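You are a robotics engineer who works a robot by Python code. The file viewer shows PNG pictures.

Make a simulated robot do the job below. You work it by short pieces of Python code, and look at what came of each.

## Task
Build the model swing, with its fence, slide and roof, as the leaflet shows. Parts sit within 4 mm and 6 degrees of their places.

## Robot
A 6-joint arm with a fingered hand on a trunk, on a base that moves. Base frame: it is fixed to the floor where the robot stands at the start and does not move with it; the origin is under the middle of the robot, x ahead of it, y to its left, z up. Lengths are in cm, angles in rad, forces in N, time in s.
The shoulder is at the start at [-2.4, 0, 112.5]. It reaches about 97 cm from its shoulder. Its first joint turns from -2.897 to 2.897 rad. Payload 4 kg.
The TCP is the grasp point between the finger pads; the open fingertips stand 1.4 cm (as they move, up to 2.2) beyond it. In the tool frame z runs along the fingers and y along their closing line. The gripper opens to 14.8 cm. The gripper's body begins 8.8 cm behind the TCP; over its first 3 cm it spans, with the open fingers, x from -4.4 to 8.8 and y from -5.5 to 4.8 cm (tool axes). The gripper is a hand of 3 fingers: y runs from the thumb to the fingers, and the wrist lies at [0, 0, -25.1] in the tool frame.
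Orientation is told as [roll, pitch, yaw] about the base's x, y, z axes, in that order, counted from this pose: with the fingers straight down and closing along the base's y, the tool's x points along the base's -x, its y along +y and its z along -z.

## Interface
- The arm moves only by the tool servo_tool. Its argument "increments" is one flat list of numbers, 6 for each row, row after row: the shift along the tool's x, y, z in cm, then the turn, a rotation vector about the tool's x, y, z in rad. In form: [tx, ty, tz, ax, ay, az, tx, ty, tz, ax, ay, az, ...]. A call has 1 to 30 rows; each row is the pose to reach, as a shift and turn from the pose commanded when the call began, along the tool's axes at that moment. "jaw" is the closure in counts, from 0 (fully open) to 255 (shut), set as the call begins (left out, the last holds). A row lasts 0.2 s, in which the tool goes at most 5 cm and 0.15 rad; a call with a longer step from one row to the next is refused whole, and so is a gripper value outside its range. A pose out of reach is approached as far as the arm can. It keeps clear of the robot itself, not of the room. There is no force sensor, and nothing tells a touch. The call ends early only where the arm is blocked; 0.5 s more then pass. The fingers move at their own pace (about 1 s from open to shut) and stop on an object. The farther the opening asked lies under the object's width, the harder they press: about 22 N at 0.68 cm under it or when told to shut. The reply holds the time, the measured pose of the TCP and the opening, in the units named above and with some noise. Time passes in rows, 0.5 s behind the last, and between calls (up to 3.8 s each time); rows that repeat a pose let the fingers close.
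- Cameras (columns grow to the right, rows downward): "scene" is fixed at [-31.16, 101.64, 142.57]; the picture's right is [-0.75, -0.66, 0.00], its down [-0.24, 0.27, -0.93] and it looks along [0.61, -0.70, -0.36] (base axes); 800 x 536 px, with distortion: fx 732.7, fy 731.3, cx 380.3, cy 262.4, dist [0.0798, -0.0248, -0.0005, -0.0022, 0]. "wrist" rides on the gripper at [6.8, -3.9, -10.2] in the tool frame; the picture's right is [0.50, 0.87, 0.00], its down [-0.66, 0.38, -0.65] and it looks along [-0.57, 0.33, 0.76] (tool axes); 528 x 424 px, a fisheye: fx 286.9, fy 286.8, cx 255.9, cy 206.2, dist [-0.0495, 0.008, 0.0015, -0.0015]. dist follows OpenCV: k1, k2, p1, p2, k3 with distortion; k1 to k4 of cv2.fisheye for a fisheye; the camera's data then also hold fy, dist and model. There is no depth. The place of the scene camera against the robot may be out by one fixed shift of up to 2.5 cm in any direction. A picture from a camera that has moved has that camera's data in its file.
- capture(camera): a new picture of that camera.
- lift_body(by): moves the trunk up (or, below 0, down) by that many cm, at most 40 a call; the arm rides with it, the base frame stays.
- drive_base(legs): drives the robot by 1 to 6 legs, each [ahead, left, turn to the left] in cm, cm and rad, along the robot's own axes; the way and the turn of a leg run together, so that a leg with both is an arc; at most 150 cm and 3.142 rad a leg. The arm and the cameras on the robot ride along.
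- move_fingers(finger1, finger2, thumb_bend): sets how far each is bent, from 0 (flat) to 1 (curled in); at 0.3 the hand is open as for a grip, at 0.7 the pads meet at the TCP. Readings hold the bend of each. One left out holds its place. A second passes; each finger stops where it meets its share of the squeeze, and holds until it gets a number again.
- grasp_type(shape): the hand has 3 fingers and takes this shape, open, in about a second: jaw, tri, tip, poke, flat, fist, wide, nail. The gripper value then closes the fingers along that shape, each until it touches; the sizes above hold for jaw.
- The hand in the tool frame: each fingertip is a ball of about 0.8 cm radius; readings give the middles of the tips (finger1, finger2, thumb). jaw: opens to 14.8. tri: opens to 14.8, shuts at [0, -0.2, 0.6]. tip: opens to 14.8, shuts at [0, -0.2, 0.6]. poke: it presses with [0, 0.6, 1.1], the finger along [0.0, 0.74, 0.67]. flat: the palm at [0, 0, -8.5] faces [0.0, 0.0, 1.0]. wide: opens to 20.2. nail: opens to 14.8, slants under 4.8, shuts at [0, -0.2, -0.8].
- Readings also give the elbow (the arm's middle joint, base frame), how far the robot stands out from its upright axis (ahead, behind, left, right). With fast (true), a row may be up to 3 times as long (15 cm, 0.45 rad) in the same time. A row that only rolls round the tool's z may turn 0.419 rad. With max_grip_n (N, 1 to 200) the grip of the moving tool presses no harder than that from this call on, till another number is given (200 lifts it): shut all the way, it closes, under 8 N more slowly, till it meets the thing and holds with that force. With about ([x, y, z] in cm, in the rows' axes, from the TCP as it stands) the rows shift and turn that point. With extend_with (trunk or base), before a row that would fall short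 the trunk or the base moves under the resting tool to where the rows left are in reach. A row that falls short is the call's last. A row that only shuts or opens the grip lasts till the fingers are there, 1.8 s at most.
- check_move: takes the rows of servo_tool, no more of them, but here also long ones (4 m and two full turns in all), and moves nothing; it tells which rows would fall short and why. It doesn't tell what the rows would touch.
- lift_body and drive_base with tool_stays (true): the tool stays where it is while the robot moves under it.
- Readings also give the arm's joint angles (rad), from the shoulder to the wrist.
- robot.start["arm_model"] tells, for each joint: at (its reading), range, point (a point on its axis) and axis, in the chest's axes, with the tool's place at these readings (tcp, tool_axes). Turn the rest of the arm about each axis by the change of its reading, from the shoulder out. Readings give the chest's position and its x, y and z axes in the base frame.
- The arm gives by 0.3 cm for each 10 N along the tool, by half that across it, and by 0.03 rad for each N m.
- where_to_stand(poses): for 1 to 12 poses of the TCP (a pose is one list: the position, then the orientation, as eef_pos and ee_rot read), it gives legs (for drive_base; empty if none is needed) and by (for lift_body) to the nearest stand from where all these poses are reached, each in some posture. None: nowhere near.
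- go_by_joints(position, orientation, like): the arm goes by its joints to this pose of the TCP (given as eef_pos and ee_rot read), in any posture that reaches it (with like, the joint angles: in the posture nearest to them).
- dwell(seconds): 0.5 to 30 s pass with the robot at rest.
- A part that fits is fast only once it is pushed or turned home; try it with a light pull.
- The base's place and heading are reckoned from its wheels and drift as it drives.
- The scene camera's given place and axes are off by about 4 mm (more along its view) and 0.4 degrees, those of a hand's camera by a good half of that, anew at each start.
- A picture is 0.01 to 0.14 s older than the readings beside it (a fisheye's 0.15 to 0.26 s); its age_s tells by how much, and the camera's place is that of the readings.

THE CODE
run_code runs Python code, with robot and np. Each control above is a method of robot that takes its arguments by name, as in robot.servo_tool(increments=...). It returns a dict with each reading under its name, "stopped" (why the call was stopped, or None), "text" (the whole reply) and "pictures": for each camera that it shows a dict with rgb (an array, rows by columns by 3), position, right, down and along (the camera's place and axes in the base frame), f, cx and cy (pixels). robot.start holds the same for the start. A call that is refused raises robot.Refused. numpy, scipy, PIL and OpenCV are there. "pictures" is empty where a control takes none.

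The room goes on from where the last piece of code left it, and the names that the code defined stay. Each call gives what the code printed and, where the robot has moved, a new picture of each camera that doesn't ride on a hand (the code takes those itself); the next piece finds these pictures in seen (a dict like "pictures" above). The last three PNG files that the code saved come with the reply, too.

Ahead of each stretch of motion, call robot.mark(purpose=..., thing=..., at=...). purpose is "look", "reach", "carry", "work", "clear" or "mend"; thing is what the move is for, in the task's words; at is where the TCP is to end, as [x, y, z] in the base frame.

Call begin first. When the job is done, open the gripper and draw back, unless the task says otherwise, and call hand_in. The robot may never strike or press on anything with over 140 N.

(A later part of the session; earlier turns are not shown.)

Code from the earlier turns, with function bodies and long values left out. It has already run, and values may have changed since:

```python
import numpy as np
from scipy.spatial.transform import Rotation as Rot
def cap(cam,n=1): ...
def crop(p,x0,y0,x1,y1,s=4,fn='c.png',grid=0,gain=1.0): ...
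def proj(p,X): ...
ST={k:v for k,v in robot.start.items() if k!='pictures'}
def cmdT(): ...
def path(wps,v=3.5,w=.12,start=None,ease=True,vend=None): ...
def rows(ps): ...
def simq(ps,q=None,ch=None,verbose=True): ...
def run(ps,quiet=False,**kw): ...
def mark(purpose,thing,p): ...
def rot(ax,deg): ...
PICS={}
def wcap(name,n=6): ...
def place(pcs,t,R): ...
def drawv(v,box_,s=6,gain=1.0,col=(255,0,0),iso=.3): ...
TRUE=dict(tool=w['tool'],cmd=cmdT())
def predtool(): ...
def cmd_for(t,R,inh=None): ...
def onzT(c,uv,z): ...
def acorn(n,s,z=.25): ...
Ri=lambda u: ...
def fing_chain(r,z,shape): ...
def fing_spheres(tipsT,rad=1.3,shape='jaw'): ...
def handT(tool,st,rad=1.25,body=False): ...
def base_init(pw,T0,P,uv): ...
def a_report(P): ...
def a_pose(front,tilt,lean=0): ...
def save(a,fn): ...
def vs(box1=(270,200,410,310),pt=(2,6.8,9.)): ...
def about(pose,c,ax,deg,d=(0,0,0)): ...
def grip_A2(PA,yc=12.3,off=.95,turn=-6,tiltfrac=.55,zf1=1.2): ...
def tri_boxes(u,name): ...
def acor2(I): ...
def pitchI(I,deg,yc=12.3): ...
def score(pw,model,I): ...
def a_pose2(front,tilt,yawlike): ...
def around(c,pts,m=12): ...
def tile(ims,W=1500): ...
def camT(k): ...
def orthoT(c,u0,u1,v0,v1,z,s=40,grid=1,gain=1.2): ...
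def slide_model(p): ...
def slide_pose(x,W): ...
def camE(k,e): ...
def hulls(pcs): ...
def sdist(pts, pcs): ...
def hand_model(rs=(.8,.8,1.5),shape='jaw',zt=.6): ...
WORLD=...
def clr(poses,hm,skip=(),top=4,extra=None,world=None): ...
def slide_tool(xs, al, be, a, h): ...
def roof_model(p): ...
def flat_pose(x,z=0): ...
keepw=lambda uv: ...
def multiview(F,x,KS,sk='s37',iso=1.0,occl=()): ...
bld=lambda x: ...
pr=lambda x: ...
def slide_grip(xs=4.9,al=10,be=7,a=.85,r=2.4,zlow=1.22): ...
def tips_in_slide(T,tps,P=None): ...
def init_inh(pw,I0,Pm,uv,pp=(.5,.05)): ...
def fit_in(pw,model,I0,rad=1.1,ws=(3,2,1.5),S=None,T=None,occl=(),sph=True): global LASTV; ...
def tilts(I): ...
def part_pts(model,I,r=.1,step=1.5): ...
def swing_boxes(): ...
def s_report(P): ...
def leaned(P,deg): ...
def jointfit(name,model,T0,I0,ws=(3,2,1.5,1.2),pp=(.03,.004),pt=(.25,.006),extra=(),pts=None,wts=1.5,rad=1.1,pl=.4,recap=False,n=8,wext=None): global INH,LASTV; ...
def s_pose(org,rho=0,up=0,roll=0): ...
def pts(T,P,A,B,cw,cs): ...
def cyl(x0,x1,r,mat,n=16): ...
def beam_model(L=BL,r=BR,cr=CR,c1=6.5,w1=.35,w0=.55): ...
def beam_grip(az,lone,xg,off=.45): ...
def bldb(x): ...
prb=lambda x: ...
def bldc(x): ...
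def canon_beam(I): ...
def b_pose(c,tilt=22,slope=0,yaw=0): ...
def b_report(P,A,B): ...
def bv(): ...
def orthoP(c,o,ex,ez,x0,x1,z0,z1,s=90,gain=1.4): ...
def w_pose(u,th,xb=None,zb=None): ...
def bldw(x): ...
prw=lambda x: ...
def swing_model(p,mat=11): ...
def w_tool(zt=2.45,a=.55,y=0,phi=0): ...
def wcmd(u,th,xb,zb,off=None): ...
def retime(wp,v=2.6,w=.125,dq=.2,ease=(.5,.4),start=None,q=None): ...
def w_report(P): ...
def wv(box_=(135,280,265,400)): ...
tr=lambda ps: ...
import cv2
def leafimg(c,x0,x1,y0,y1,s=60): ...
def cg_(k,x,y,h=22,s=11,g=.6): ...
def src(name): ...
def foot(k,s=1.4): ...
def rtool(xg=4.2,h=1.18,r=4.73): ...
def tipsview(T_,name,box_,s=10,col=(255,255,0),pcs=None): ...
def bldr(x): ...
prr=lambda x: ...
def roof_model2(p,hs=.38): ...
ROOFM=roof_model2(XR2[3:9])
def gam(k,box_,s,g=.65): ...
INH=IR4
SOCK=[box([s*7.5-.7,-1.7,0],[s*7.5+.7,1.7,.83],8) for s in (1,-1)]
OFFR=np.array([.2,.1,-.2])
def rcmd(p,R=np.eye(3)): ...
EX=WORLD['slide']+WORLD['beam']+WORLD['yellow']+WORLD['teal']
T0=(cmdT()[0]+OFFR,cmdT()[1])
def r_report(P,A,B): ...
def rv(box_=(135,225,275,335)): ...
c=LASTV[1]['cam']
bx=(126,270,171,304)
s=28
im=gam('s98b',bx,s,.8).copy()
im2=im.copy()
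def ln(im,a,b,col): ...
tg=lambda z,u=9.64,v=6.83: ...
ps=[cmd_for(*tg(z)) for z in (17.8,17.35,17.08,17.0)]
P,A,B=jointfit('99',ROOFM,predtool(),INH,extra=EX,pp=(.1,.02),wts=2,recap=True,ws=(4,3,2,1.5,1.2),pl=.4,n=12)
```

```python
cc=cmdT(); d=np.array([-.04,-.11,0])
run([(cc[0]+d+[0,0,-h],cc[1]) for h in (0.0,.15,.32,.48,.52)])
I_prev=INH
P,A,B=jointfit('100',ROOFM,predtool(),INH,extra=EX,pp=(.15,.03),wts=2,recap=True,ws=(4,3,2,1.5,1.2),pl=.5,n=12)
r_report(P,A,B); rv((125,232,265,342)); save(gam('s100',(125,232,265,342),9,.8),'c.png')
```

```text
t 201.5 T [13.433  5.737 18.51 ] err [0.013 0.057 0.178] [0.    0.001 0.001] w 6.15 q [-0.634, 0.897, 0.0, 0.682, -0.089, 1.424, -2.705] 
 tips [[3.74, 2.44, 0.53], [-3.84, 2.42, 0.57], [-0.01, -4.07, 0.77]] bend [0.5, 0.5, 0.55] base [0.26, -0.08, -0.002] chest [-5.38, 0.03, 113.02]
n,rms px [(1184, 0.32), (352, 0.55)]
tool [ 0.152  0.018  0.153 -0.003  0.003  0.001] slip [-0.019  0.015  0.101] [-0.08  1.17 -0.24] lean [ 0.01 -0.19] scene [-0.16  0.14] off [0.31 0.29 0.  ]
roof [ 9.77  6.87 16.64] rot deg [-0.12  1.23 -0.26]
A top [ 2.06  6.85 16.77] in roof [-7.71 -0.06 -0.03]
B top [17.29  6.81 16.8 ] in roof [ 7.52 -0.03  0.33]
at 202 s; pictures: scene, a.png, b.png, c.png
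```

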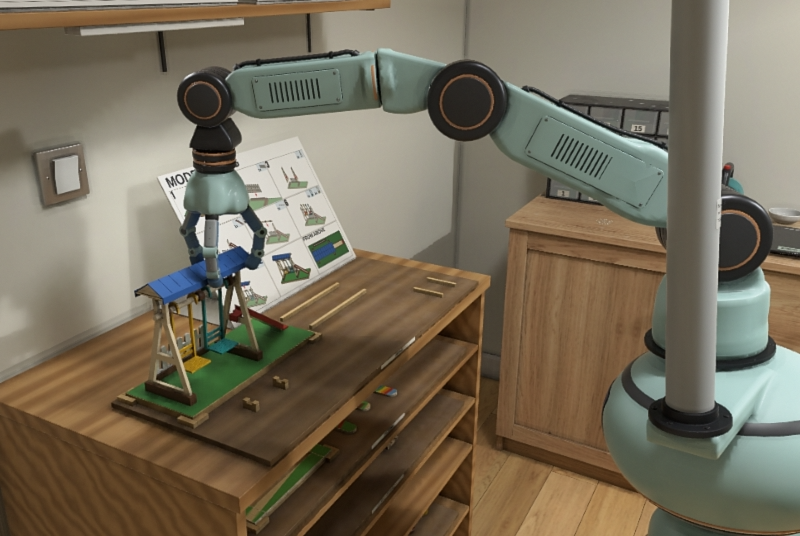

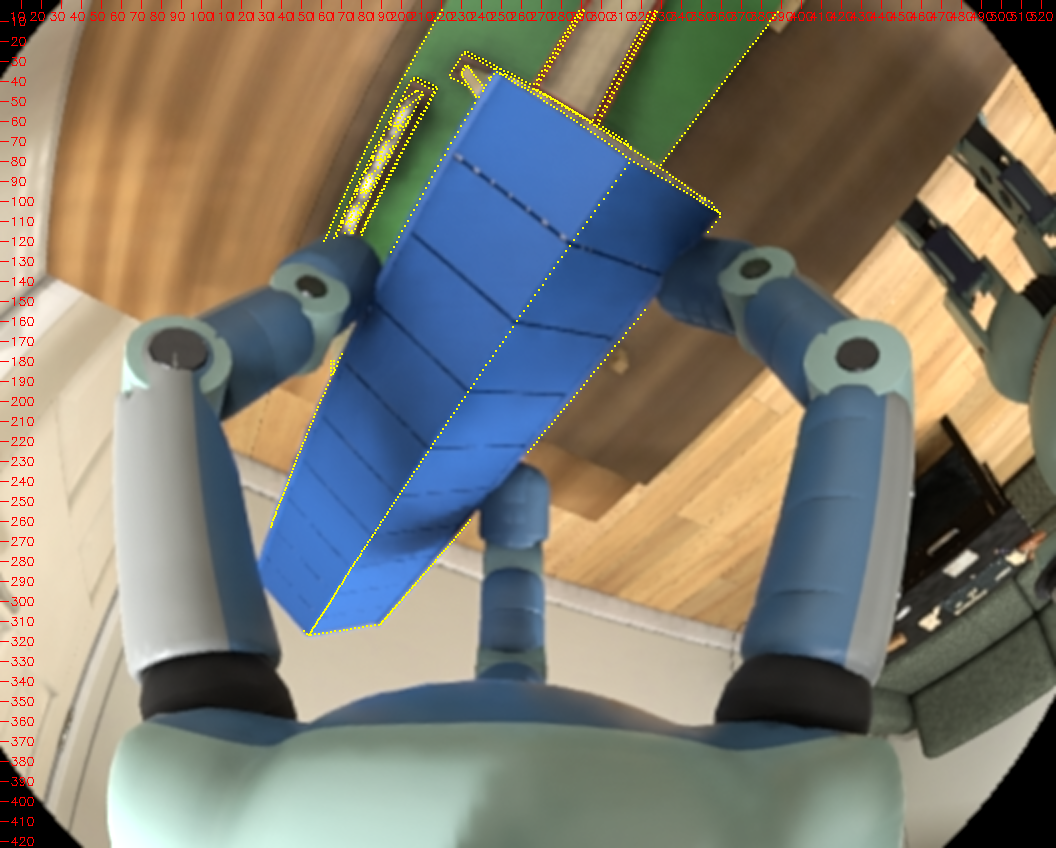

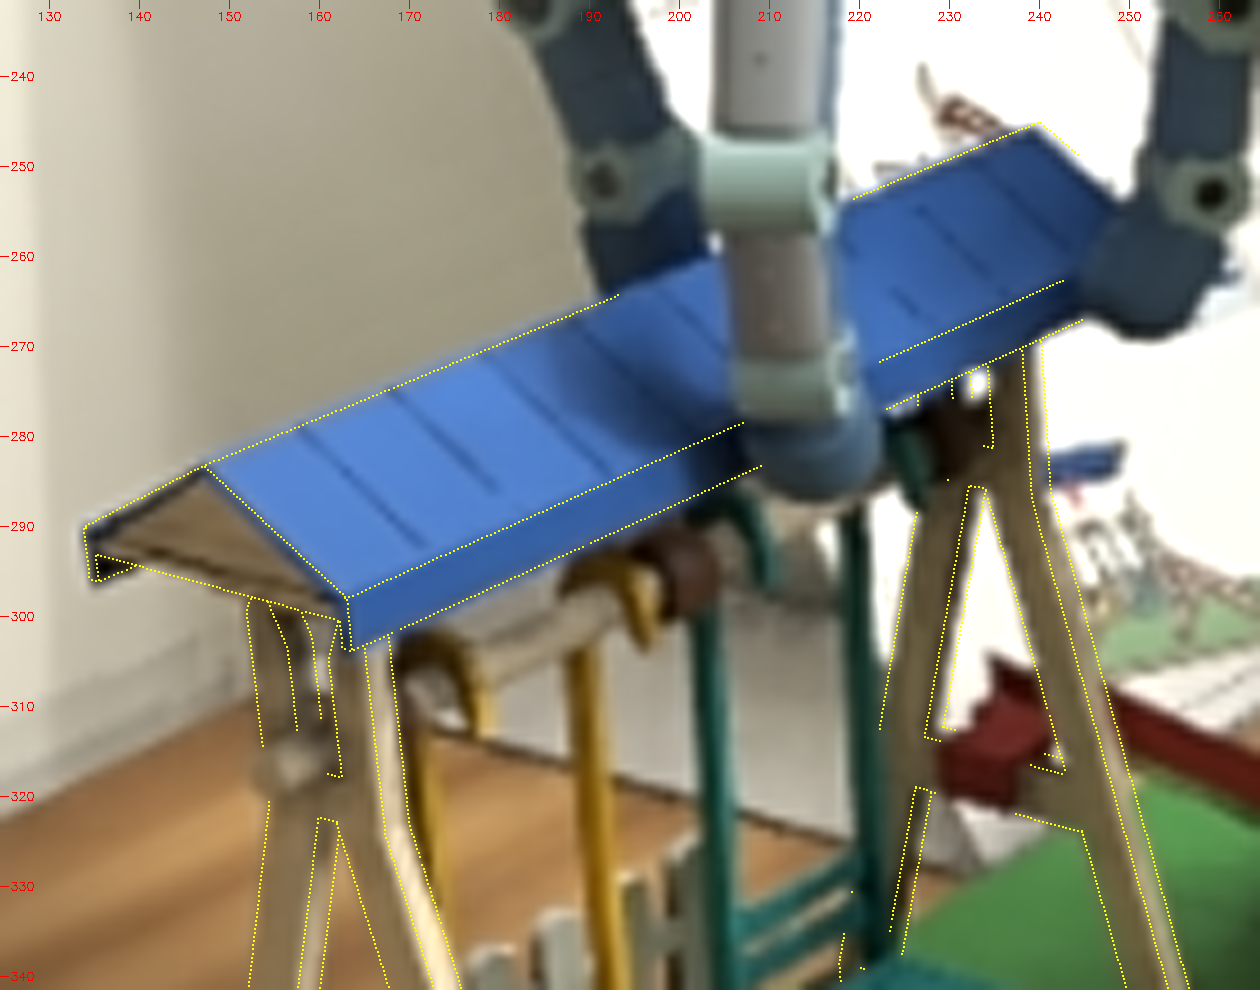

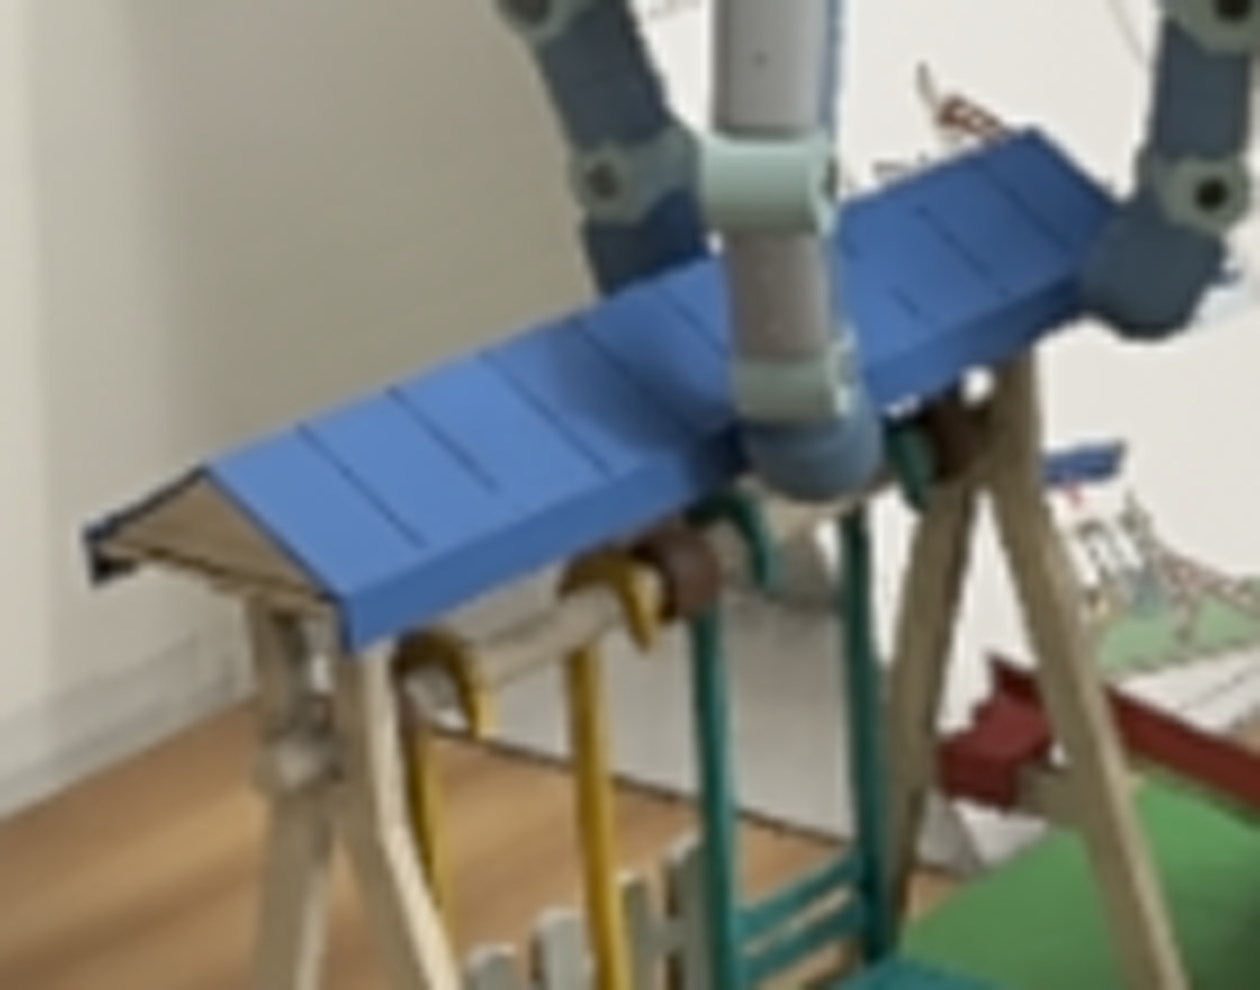

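```python
cc=cmdT(); off=np.array([.16,.27,-.15]); piv=np.array([17.17,6.85,16.6])-off
mark('mend','roof',cc[0]+[-.1,0,.15])
ps=[about(cc,piv,[0,1,0],a,(d,0,0)) for a,d in ((.7,0),(1.5,-.03),(2.1,-.1),(2.2,-.16),(2.2,-.17))]
print([p.round(2) for p,R in ps]); run(ps)
T0=(cmdT()[0]+off,predtool()[1])
P,A,B=jointfit('101',ROOFM,T0,I_prev,extra=EX,pp=(.15,.03),wts=2,recap=True,ws=(4,3,2,1.5,1.2),pl=.5,n=12)
r_report(P,A,B); rv((125,232,265,342)); save(gam('s101',(125,232,265,342),9,.8),'c.png')
```

```text
[array([13.44,  5.68, 18.38]), array([13.43,  5.68, 18.43]), array([13.38,  5.68, 18.46]), array([13.32,  5.68, 18.47]), array([13.31,  5.68, 18.47])]
t 202.7 T [13.376  5.708 18.43 ] err [ 0.063  0.028 -0.039] [-0.002  0.001  0.003] w 6.15 q [-0.623, 0.881, 0.0, 0.71, -0.052, 1.398, -2.719] 
 tips [[3.74, 2.44, 0.53], [-3.84, 2.42, 0.57], [-0.01, -4.07, 0.77]] bend [0.5, 0.5, 0.55] base [0.26, -0.08, -0.002] chest [-5.38, 0.03, 113.02]
n,rms px [(1241, 0.28), (363, 0.59)]
tool [ 0.089  0.016  0.072  0.001 -0.004 -0.001] slip [-0.011  0.003  0.04 ] [-0.28  0.44 -0.12] lean [-0.27 -0.8 ] scene [-0.29  0.06] off [ 0.25  0.29 -0.08]
roof [ 9.54  6.87 16.77] rot deg [-0.24  2.49 -0.23]
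A top [ 1.99  6.85 16.77] in roof [-7.55 -0.05 -0.33]
B top [17.14  6.81 16.8 ] in roof [ 7.58 -0.03  0.36]
at 203 s; pictures: scene, a.png, b.png, c.png
```

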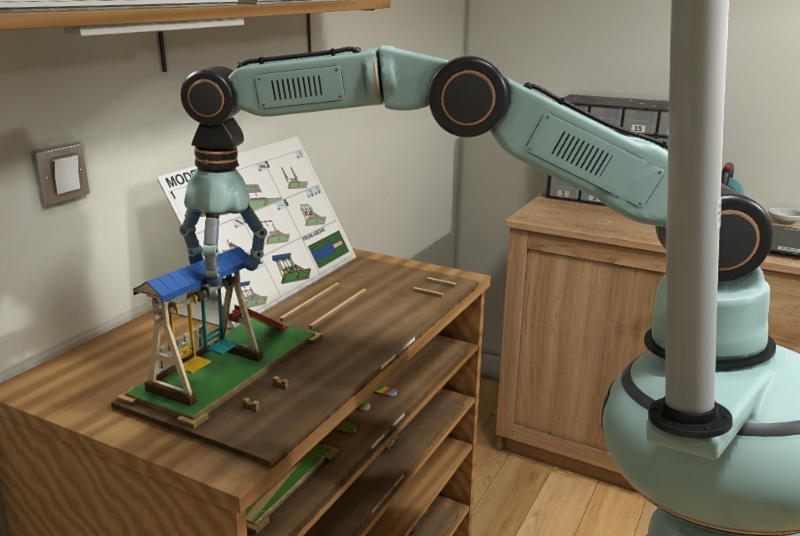

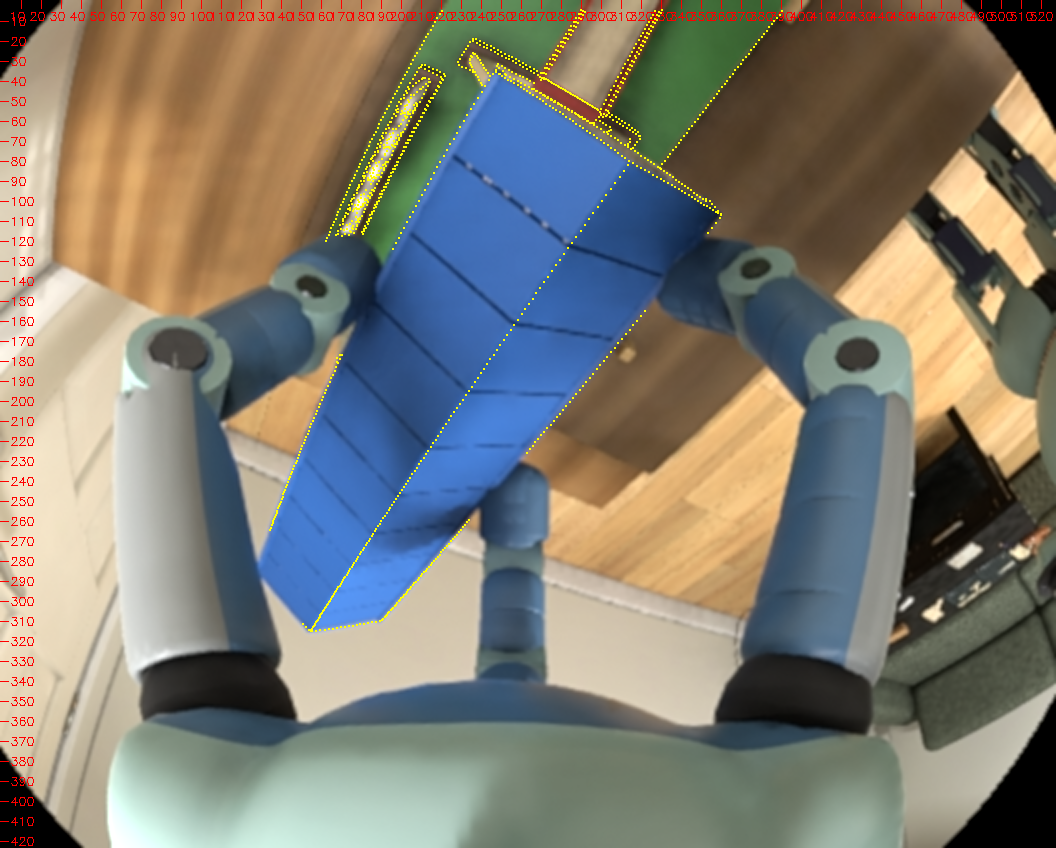

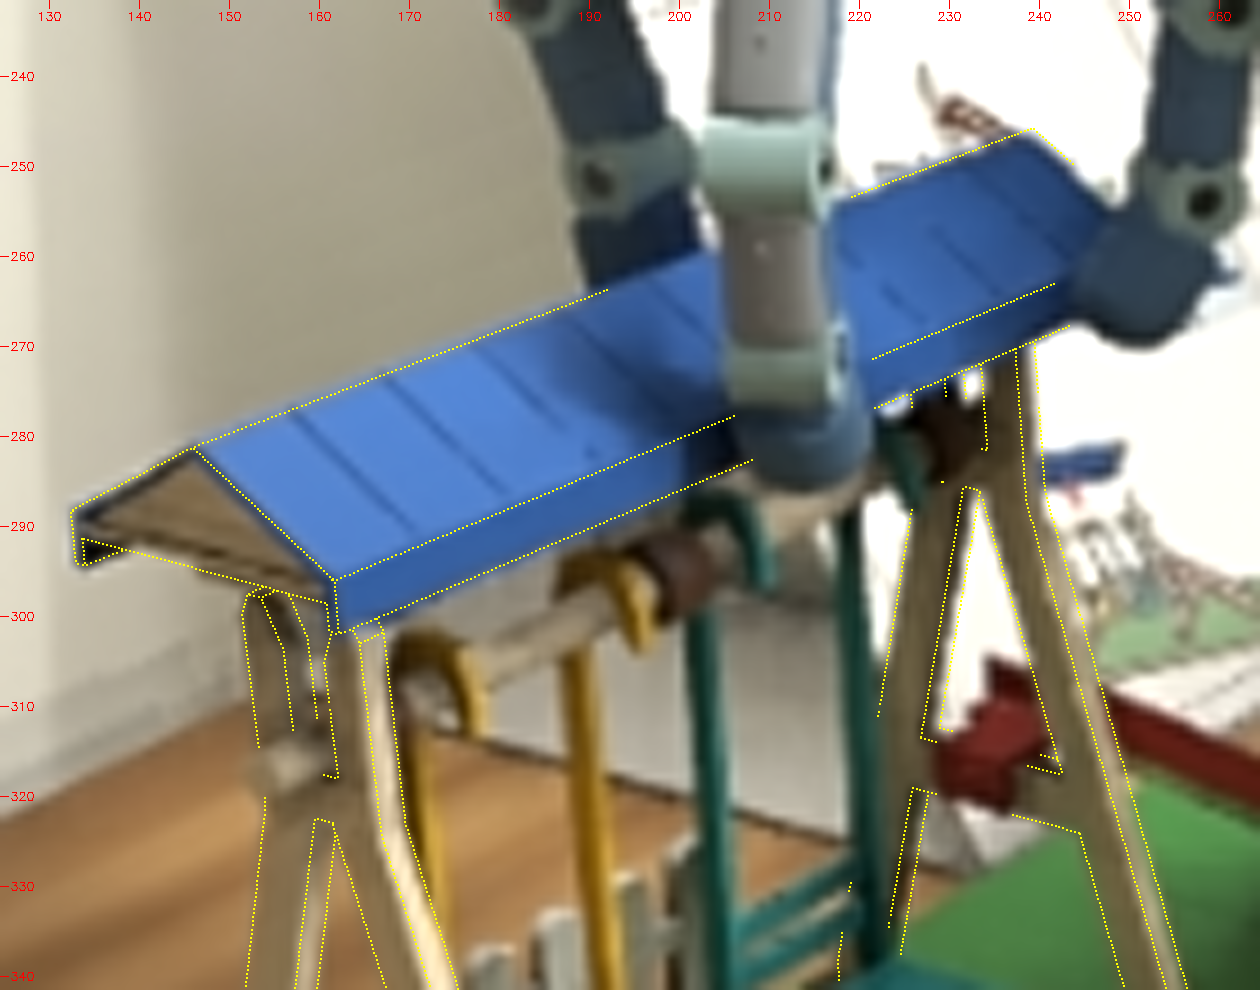

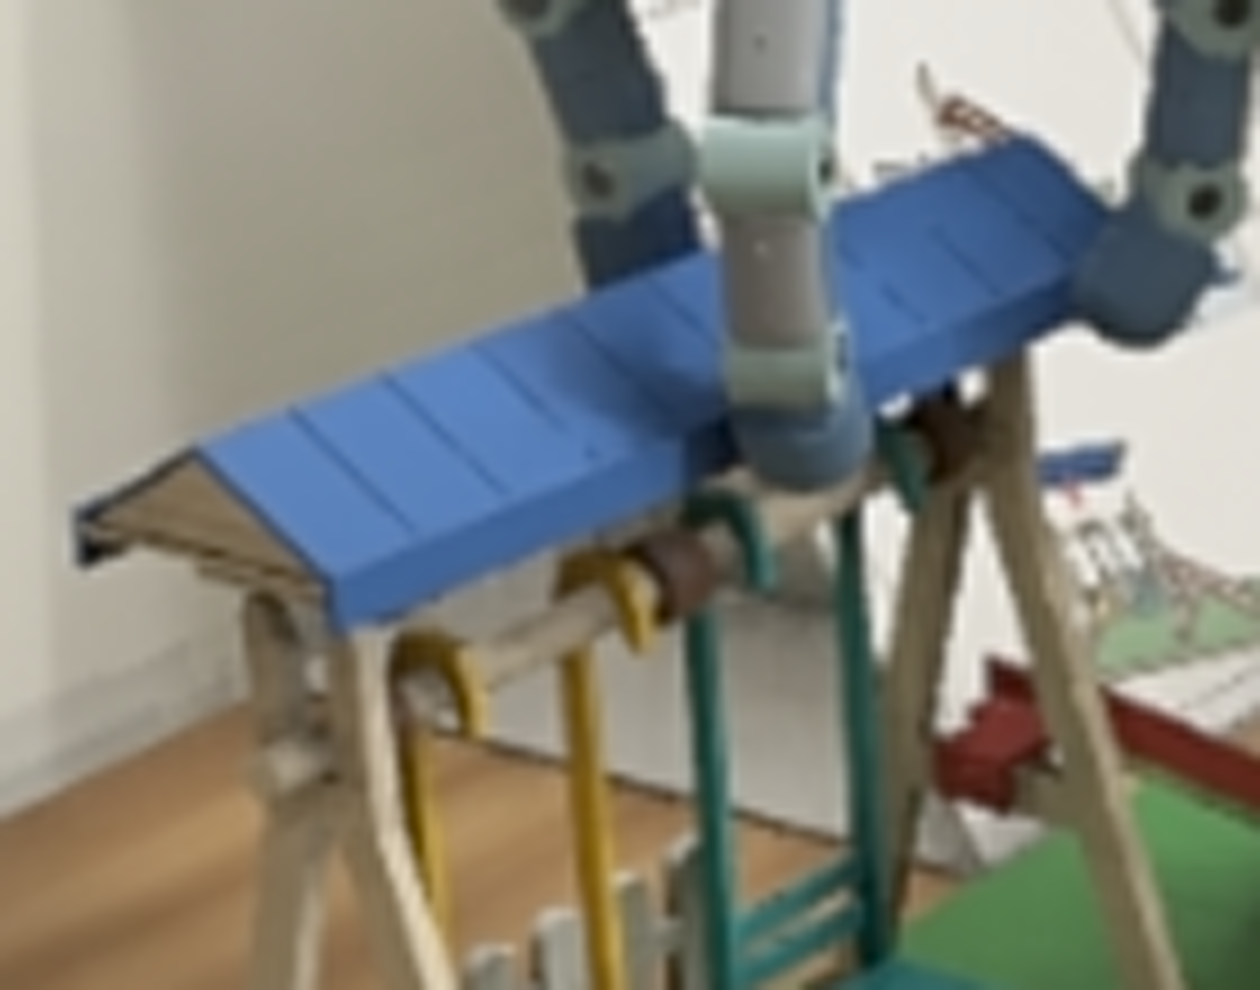

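```python
cc=cmdT(); off=TRUE['tool'][0]-cc[0]; piv=np.array([17.1,6.85,16.6])-off; I_prev=INH
ps=[about(cc,piv,[0,1,0],a,(d,v,z)) for a,d,v,z in ((-.1,-.1,-.02,0),(-.8,-.13,-.03,0),(-1.5,-.13,-.03,-.03),(-2.1,-.13,-.03,-.06),(-2.3,-.13,-.03,-.08))]
run(ps)
P,A,B=jointfit('102',ROOFM,predtool(),I_prev,extra=EX,pp=(.15,.03),wts=2,recap=True,ws=(4,3,2,1.5,1.2),pl=.6,n=12)
r_report(P,A,B); rv((125,232,265,342)); save(gam('s102',(125,232,265,342),9,.8),'c.png')
```

```text
t 203.7 T [12.992  5.827 18.49 ] err [-0.122  0.177  0.245] [0.001 0.002 0.002] w 6.15 q [-0.639, 0.906, 0.0, 0.665, -0.091, 1.433, -2.7] 
 tips [[3.74, 2.44, 0.53], [-3.84, 2.42, 0.57], [-0.01, -4.07, 0.77]] bend [0.5, 0.5, 0.55] base [0.26, -0.08, -0.002] chest [-5.38, 0.05, 113.02]
n,rms px [(1204, 0.26), (351, 0.51)]
tool [-0.119 -0.078  0.163  0.001  0.006  0.002] slip [ 0.006 -0.002 -0.002] [-0.01 -0.07  0.02] lean [-0.42 -0.91] scene [-0.28  0.05] off [0.13 0.21 0.08]
roof [ 9.29  6.75 16.58] rot deg [-0.18  0.5  -0.1 ]
A top [ 1.95  6.85 16.77] in roof [-7.34  0.08  0.13]
B top [17.11  6.81 16.8 ] in roof [7.82 0.07 0.29]
at 204 s; pictures: scene, a.png, b.png, c.png
```

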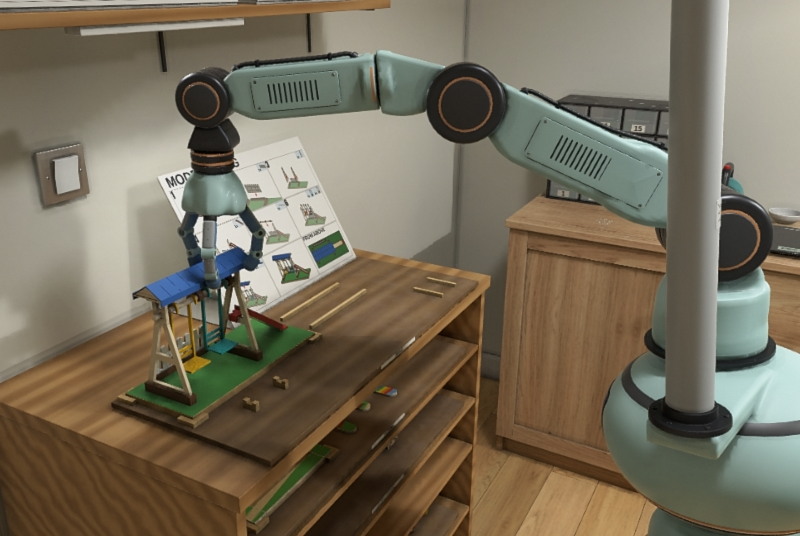

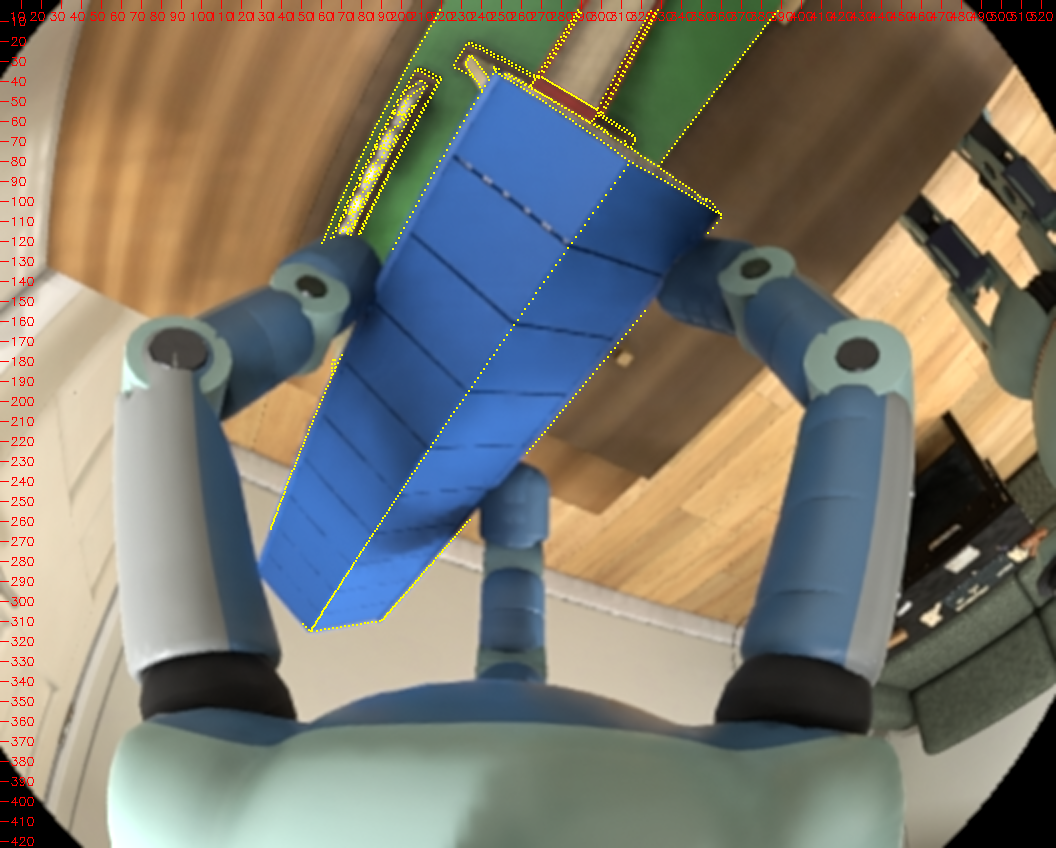

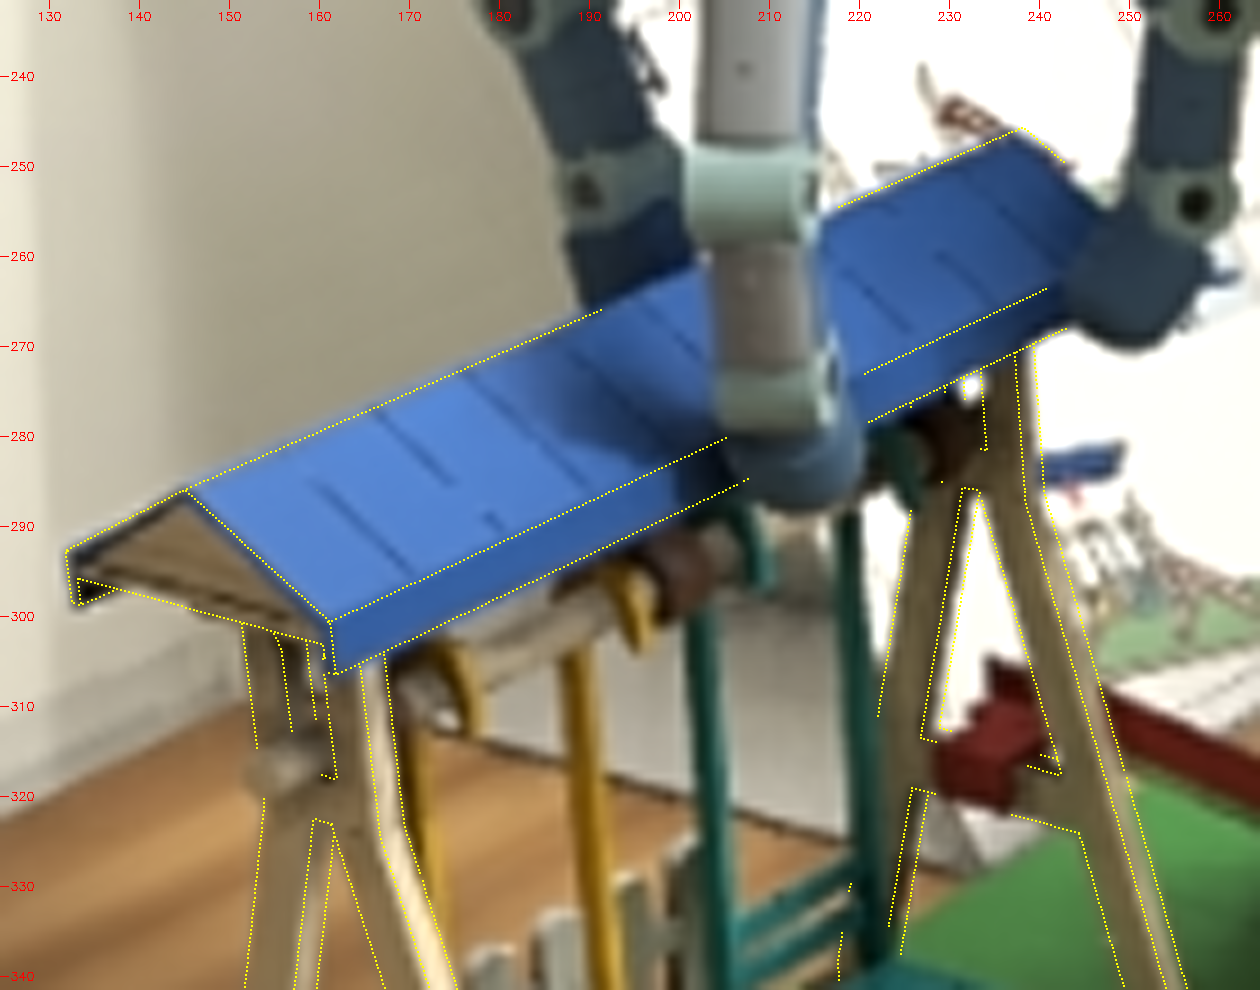

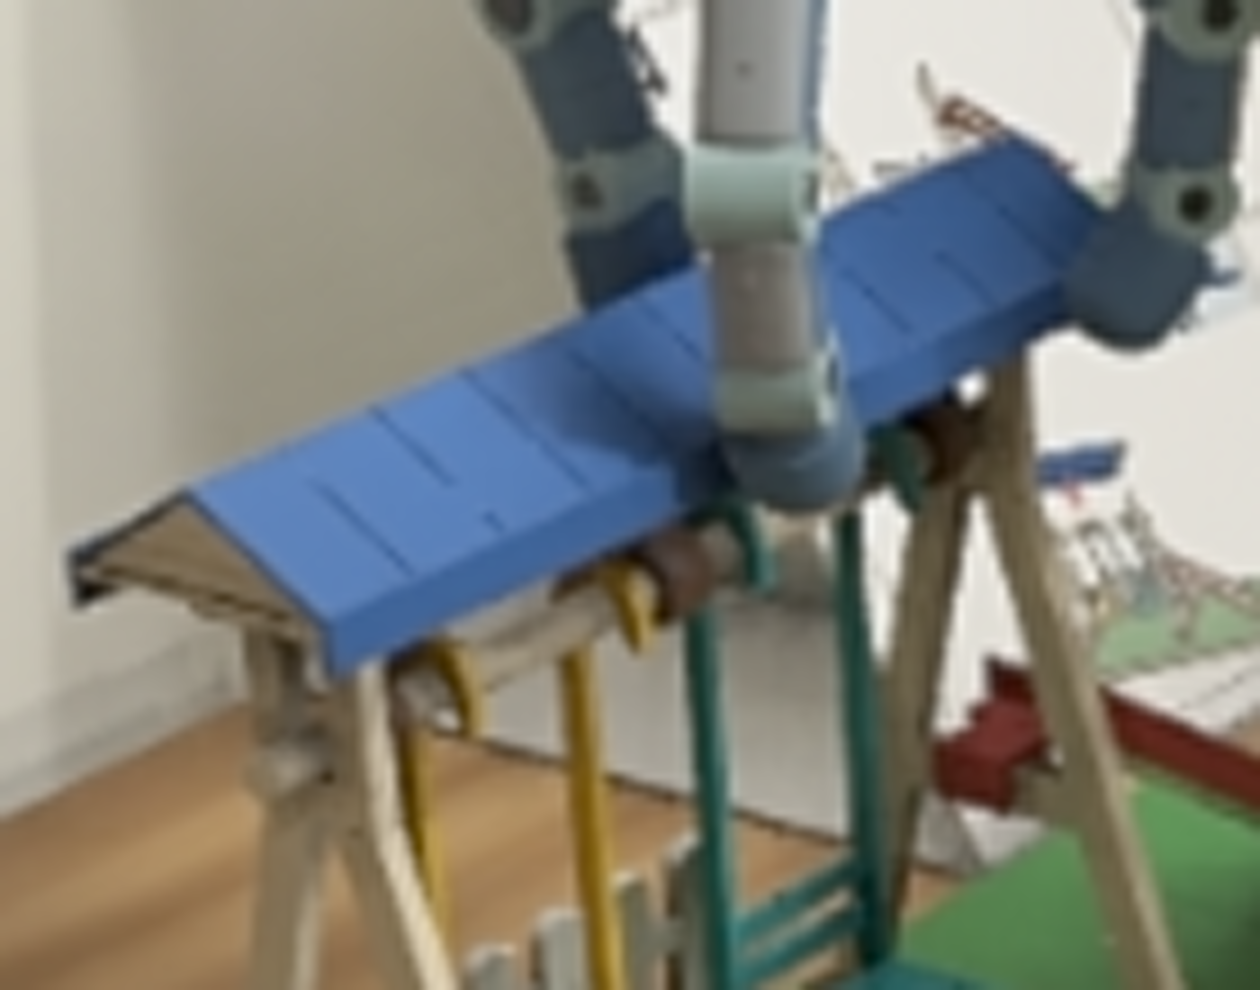

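```python
cc=cmdT(); I_prev=INH
mark('carry','roof',cc[0]+[.05,0,-.7])
ps=[(cc[0]+[u,0,-h],cc[1]) for u,h in ((.02,.2),(.04,.42),(.05,.6),(.05,.7),(.05,.7))]
run(ps)
T0=(cmdT()[0]+[.2,.28,-.08],predtool()[1])
P,A,B=jointfit('103',ROOFM,T0,I_prev,extra=EX,pp=(.15,.03),wts=2,recap=True,ws=(4,3,2,1.5,1.2),pl=.6,n=12)
r_report(P,A,B); rv((125,232,265,342)); save(gam('s103',(125,232,265,342),9,.8),'c.png')
```

```text
t 204.9 T [13.105  5.528 17.88 ] err [-0.059 -0.121  0.335] [0.003 0.002 0.002] w 6.12 q [-0.639, 0.897, 0.0, 0.702, -0.093, 1.403, -2.698] 
 tips [[3.74, 2.44, 0.53], [-3.84, 2.42, 0.57], [-0.01, -4.07, 0.77]] bend [0.5, 0.5, 0.55] base [0.26, -0.08, -0.002] chest [-5.4, 0.02, 113.02]
n,rms px [(1265, 0.28), (354, 0.5)]
tool [ 0.013 -0.118  0.215  0.005 -0.004 -0.002] slip [0.005 0.007 0.024] [ 0.27 -0.35  0.02] lean [-0.27 -0.78] scene [-0.32  0.1 ] off [0.21 0.16 0.14]
roof [ 9.43  6.73 15.94] rot deg [ 0.37 -0.08 -0.18]
A top [ 1.99  6.85 16.77] in roof [-7.44  0.1   0.84]
B top [17.14  6.81 16.8 ] in roof [7.71 0.11 0.85]
at 205 s; pictures: scene, a.png, b.png, c.png
```

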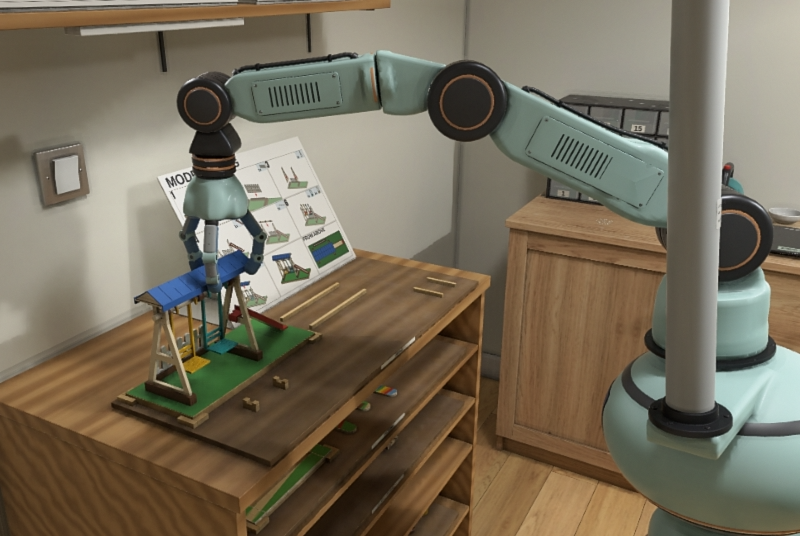

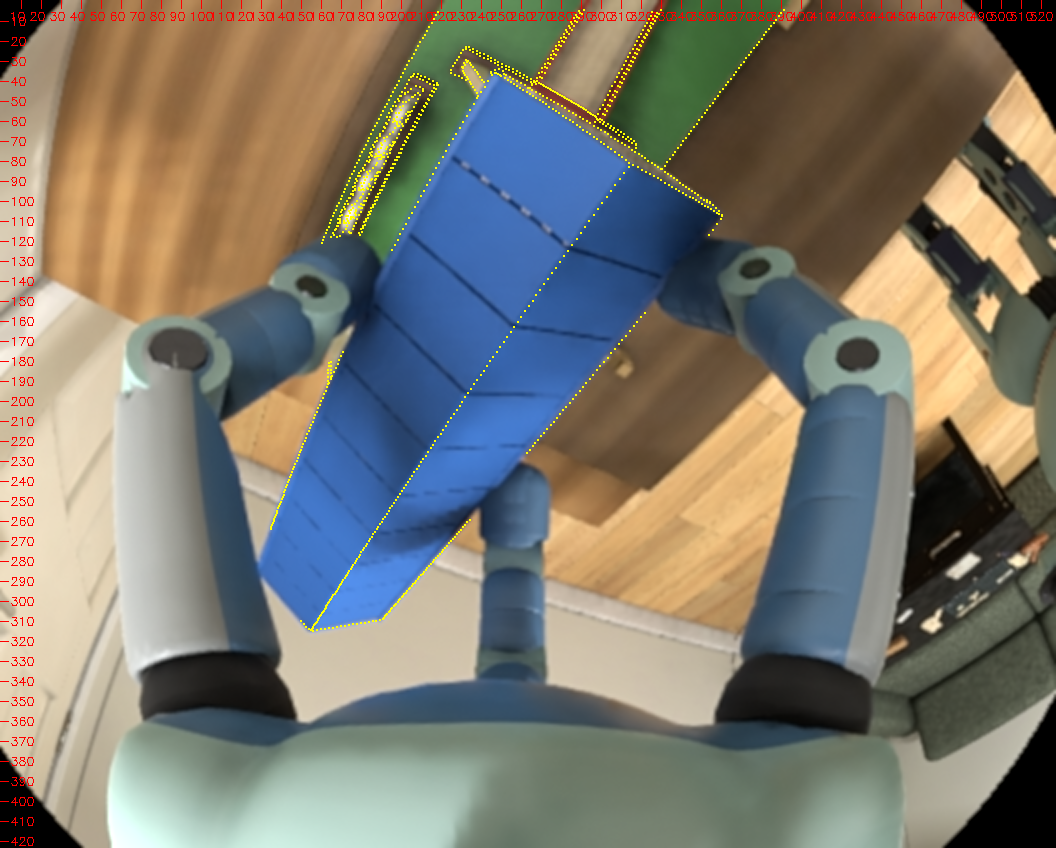

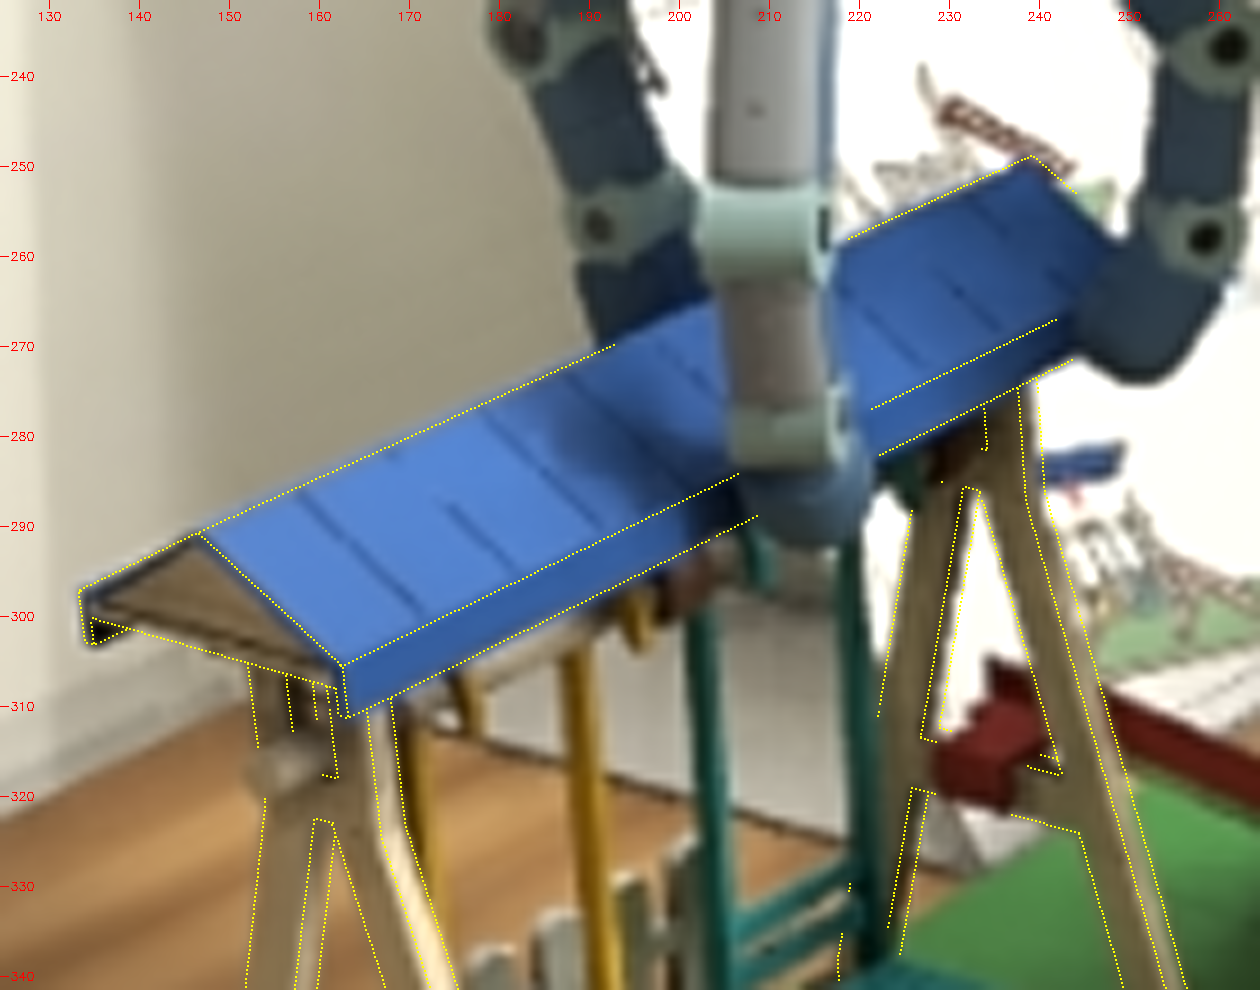

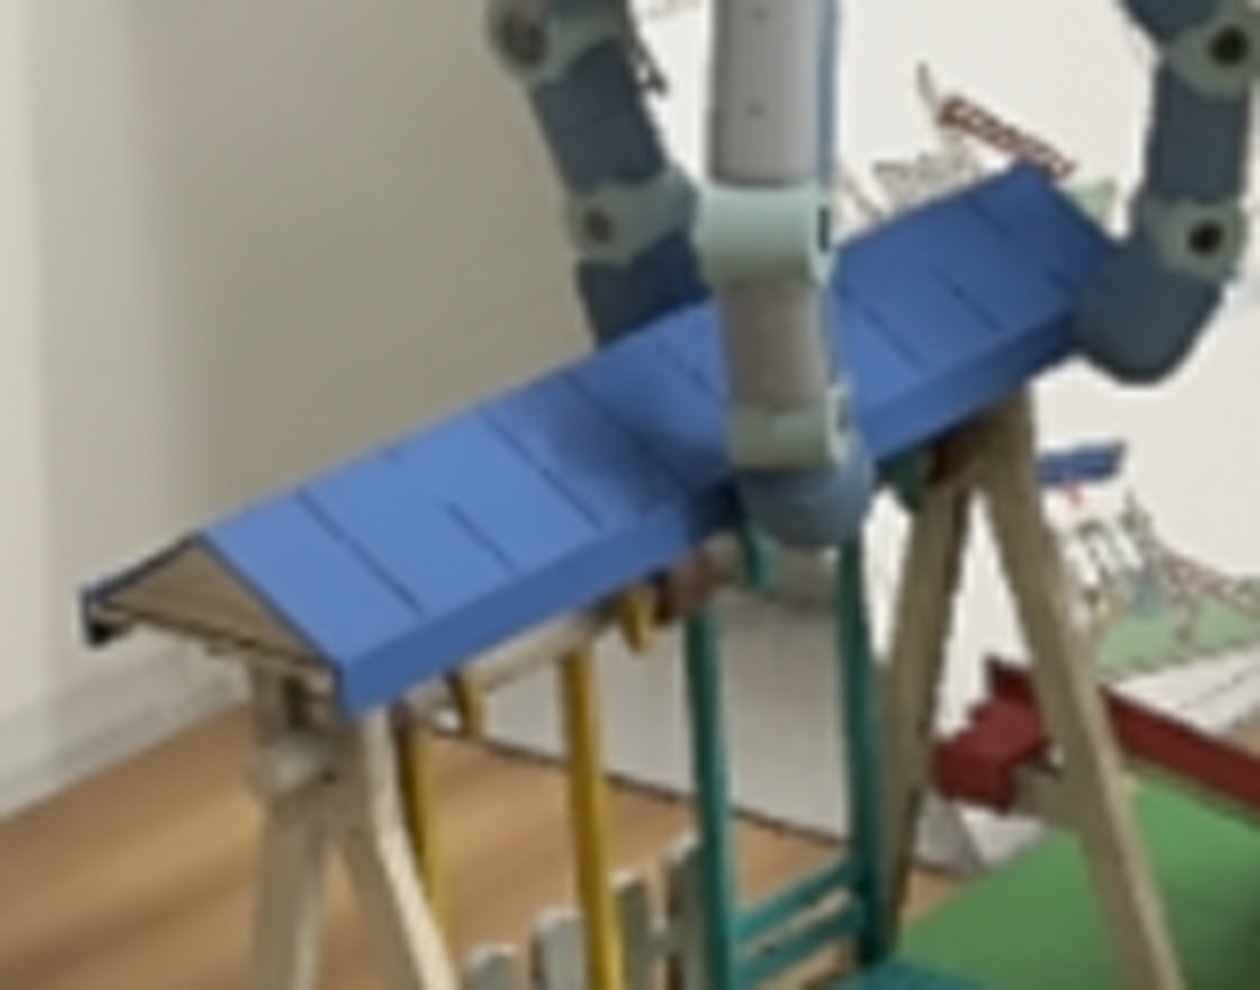

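```python
PR_home=P; WORLD['roof']=place(ROOFM+SOCK,*P)
cc=cmdT(); off=TRUE['tool'][0]-cc[0]
Rz=lambda a:rot([0,0,1],a)@cc[1]
wp=[(cc[0]+[0,-.35,.9],cc[1]),(cc[0]+[.5,-.55,2.6],cc[1]),(cc[0]+[3.2,-1.4,5.0],Rz(-4)),(cc[0]+[8,-3.5,7.2],Rz(-16)),(np.array([26.,-1.5,26.]),Rz(-30))]
ps=retime(wp,v=2.2,w=.11,dq=.13,ease=(.3,.4)); print(len(ps)); simq(ps); print(np.array([p for p,R in ps]).round(1))
hm=hand_model((6.6,)*3); D=path(wp,v=.4,ease=False)
for i in range(0,len(D),4): print(i,clr([(D[i][0]+off,D[i][1])],hm,top=2))
print(clr([(cc[0]+off,cc[1])],hm,top=3))
print(robot.check_move(increments=rows(ps))['text'][:60])
```

```text
10
n 10 maxerr 0.00 maxstep [0.021 0.057 0.    0.084 0.001 0.032 0.067] end [-0.496  0.449  0.     1.27  -0.088  1.283 -2.303] min|j6| 1.28
[[13.2  5.4 18.1]
 [13.7  5.1 20.1]
 [15.   4.7 21.7]
 [16.7  4.1 22.8]
 [18.5  3.4 23.7]
 [20.3  2.6 24.5]
 [22.1  1.6 25. ]
 [23.8  0.4 25.5]
 [25.4 -0.9 25.9]
 [26.  -1.5 26. ]]
0 [(0.73, 'roof', 'f1.2', 0), (2.77, 'frB', 'f1.2', 0)]
4 [(1.69, 'roof', 'f1.2', 0), (3.67, 'frB', 'f1.2', 0)]
8 [(2.8, 'roof', 'f2.2', 0), (4.87, 'frB', 'f1.2', 0)]
12 [(3.8, 'roof', 'f2.2', 0), (5.01, 'teal', 'th.1', 0)]
16 [(4.4, 'roof', 'th.2', 0), (5.18, 'frB', 'th.2', 0)]
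20 [(4.76, 'roof', 'th.2', 0), (5.29, 'teal', 'f2.2', 0)]
24 [(5.21, 'teal', 'th.2', 0), (5.28, 'roof', 'th.2', 0)]
28 [(5.29, 'yellow', 'f2.2', 0), (5.39, 'teal', 'f2.2', 0)]
32 [(5.27, 'teal', 'f2.2', 0), (5.38, 'roof', 'th.2', 0)]
36 [(5.58, 'teal', 'f2.2', 0), (6.07, 'roof', 'th.2', 0)]
40 [(6.13, 'teal', 'f2.2', 0), (7.11, 'roof', 'f2.2', 0)]
44 [(6.77, 'teal', 'f2.2', 0), (7.35, 'roof', 'f2.2', 0)]
[(0.55, 'roof', 'f1.2', 0), (2.54, 'frB', 'f1.2', 0), (3.24, 'yellow', 'f2.2', 0)]
every row is in reach
fingertips at the last pose, as now be
at 205 s; pictures: scene
```

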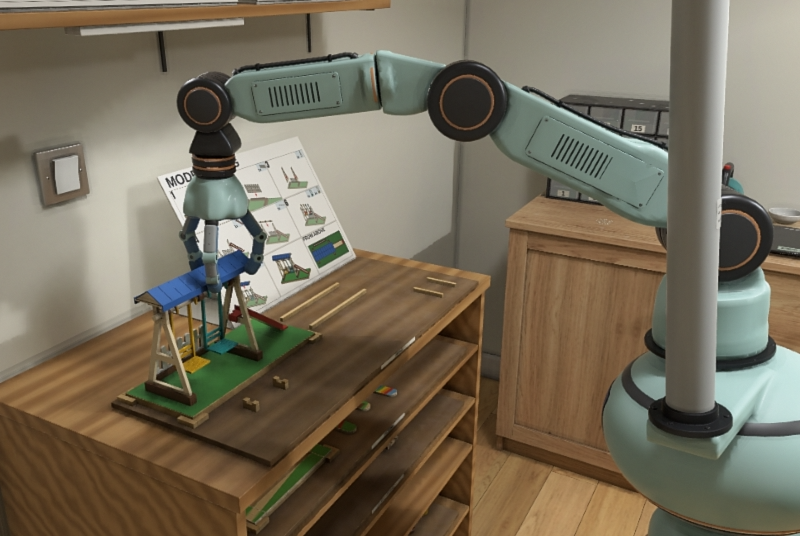

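```python
c_=clr([(p+off,R) for p,R in D],hand_model((8.2,)*3),top=3); print(c_); assert c_[0][0]>1
mark('clear','roof',ps[-1][0])
run([cc],jaw=0)
tp=np.array(ST['fingertips']); assert tp[0,1]>3.3 and tp[1,1]>3.3 and tp[2,1]<-6
run(ps+[ps[-1]])
pw=wcap('w104',10); PICS['s104']=cap('scene',16)
save(crop(pw,0,0,528,424,2,None,0,1.0),'a.png'); save(gam('s104',(105,235,335,435),6,.85),'b.png')
```

```text
[(1.57, 'roof', 'f2.2', 0), (4.13, 'frB', 'f1.2', 0), (4.36, 'shelf', 'wrist', 0)]
t 206.5 T [13.121  5.607 17.52 ] err [-0.043 -0.043 -0.025] [0.001 0.002 0.004] w 14.71 q [-0.639, 0.899, 0.0, 0.703, -0.091, 1.401, -2.698] 
 tips [[7.08, 4.06, 0.63], [-7.17, 4.15, 0.67], [0.0, -8.2, 0.59]] bend [0.3, 0.3, 0.3] base [0.26, -0.08, -0.002] chest [-5.39, 0.03, 113.02]
t 208.9 T [26.032 -1.357 26.25 ] err [0.032 0.143 0.25 ] [0.005 0.006 0.004] w 14.73 q [-0.494, 0.45, 0.0, 1.26, -0.084, 1.286, -2.311] 
 tips [[7.08, 4.06, 0.63], [-7.17, 4.15, 0.67], [0.0, -8.2, 0.59]] bend [0.3, 0.3, 0.29] base [0.26, -0.08, -0.002] chest [-5.4, 0.02, 113.02]
at 209 s; pictures: scene, a.png, b.png
```

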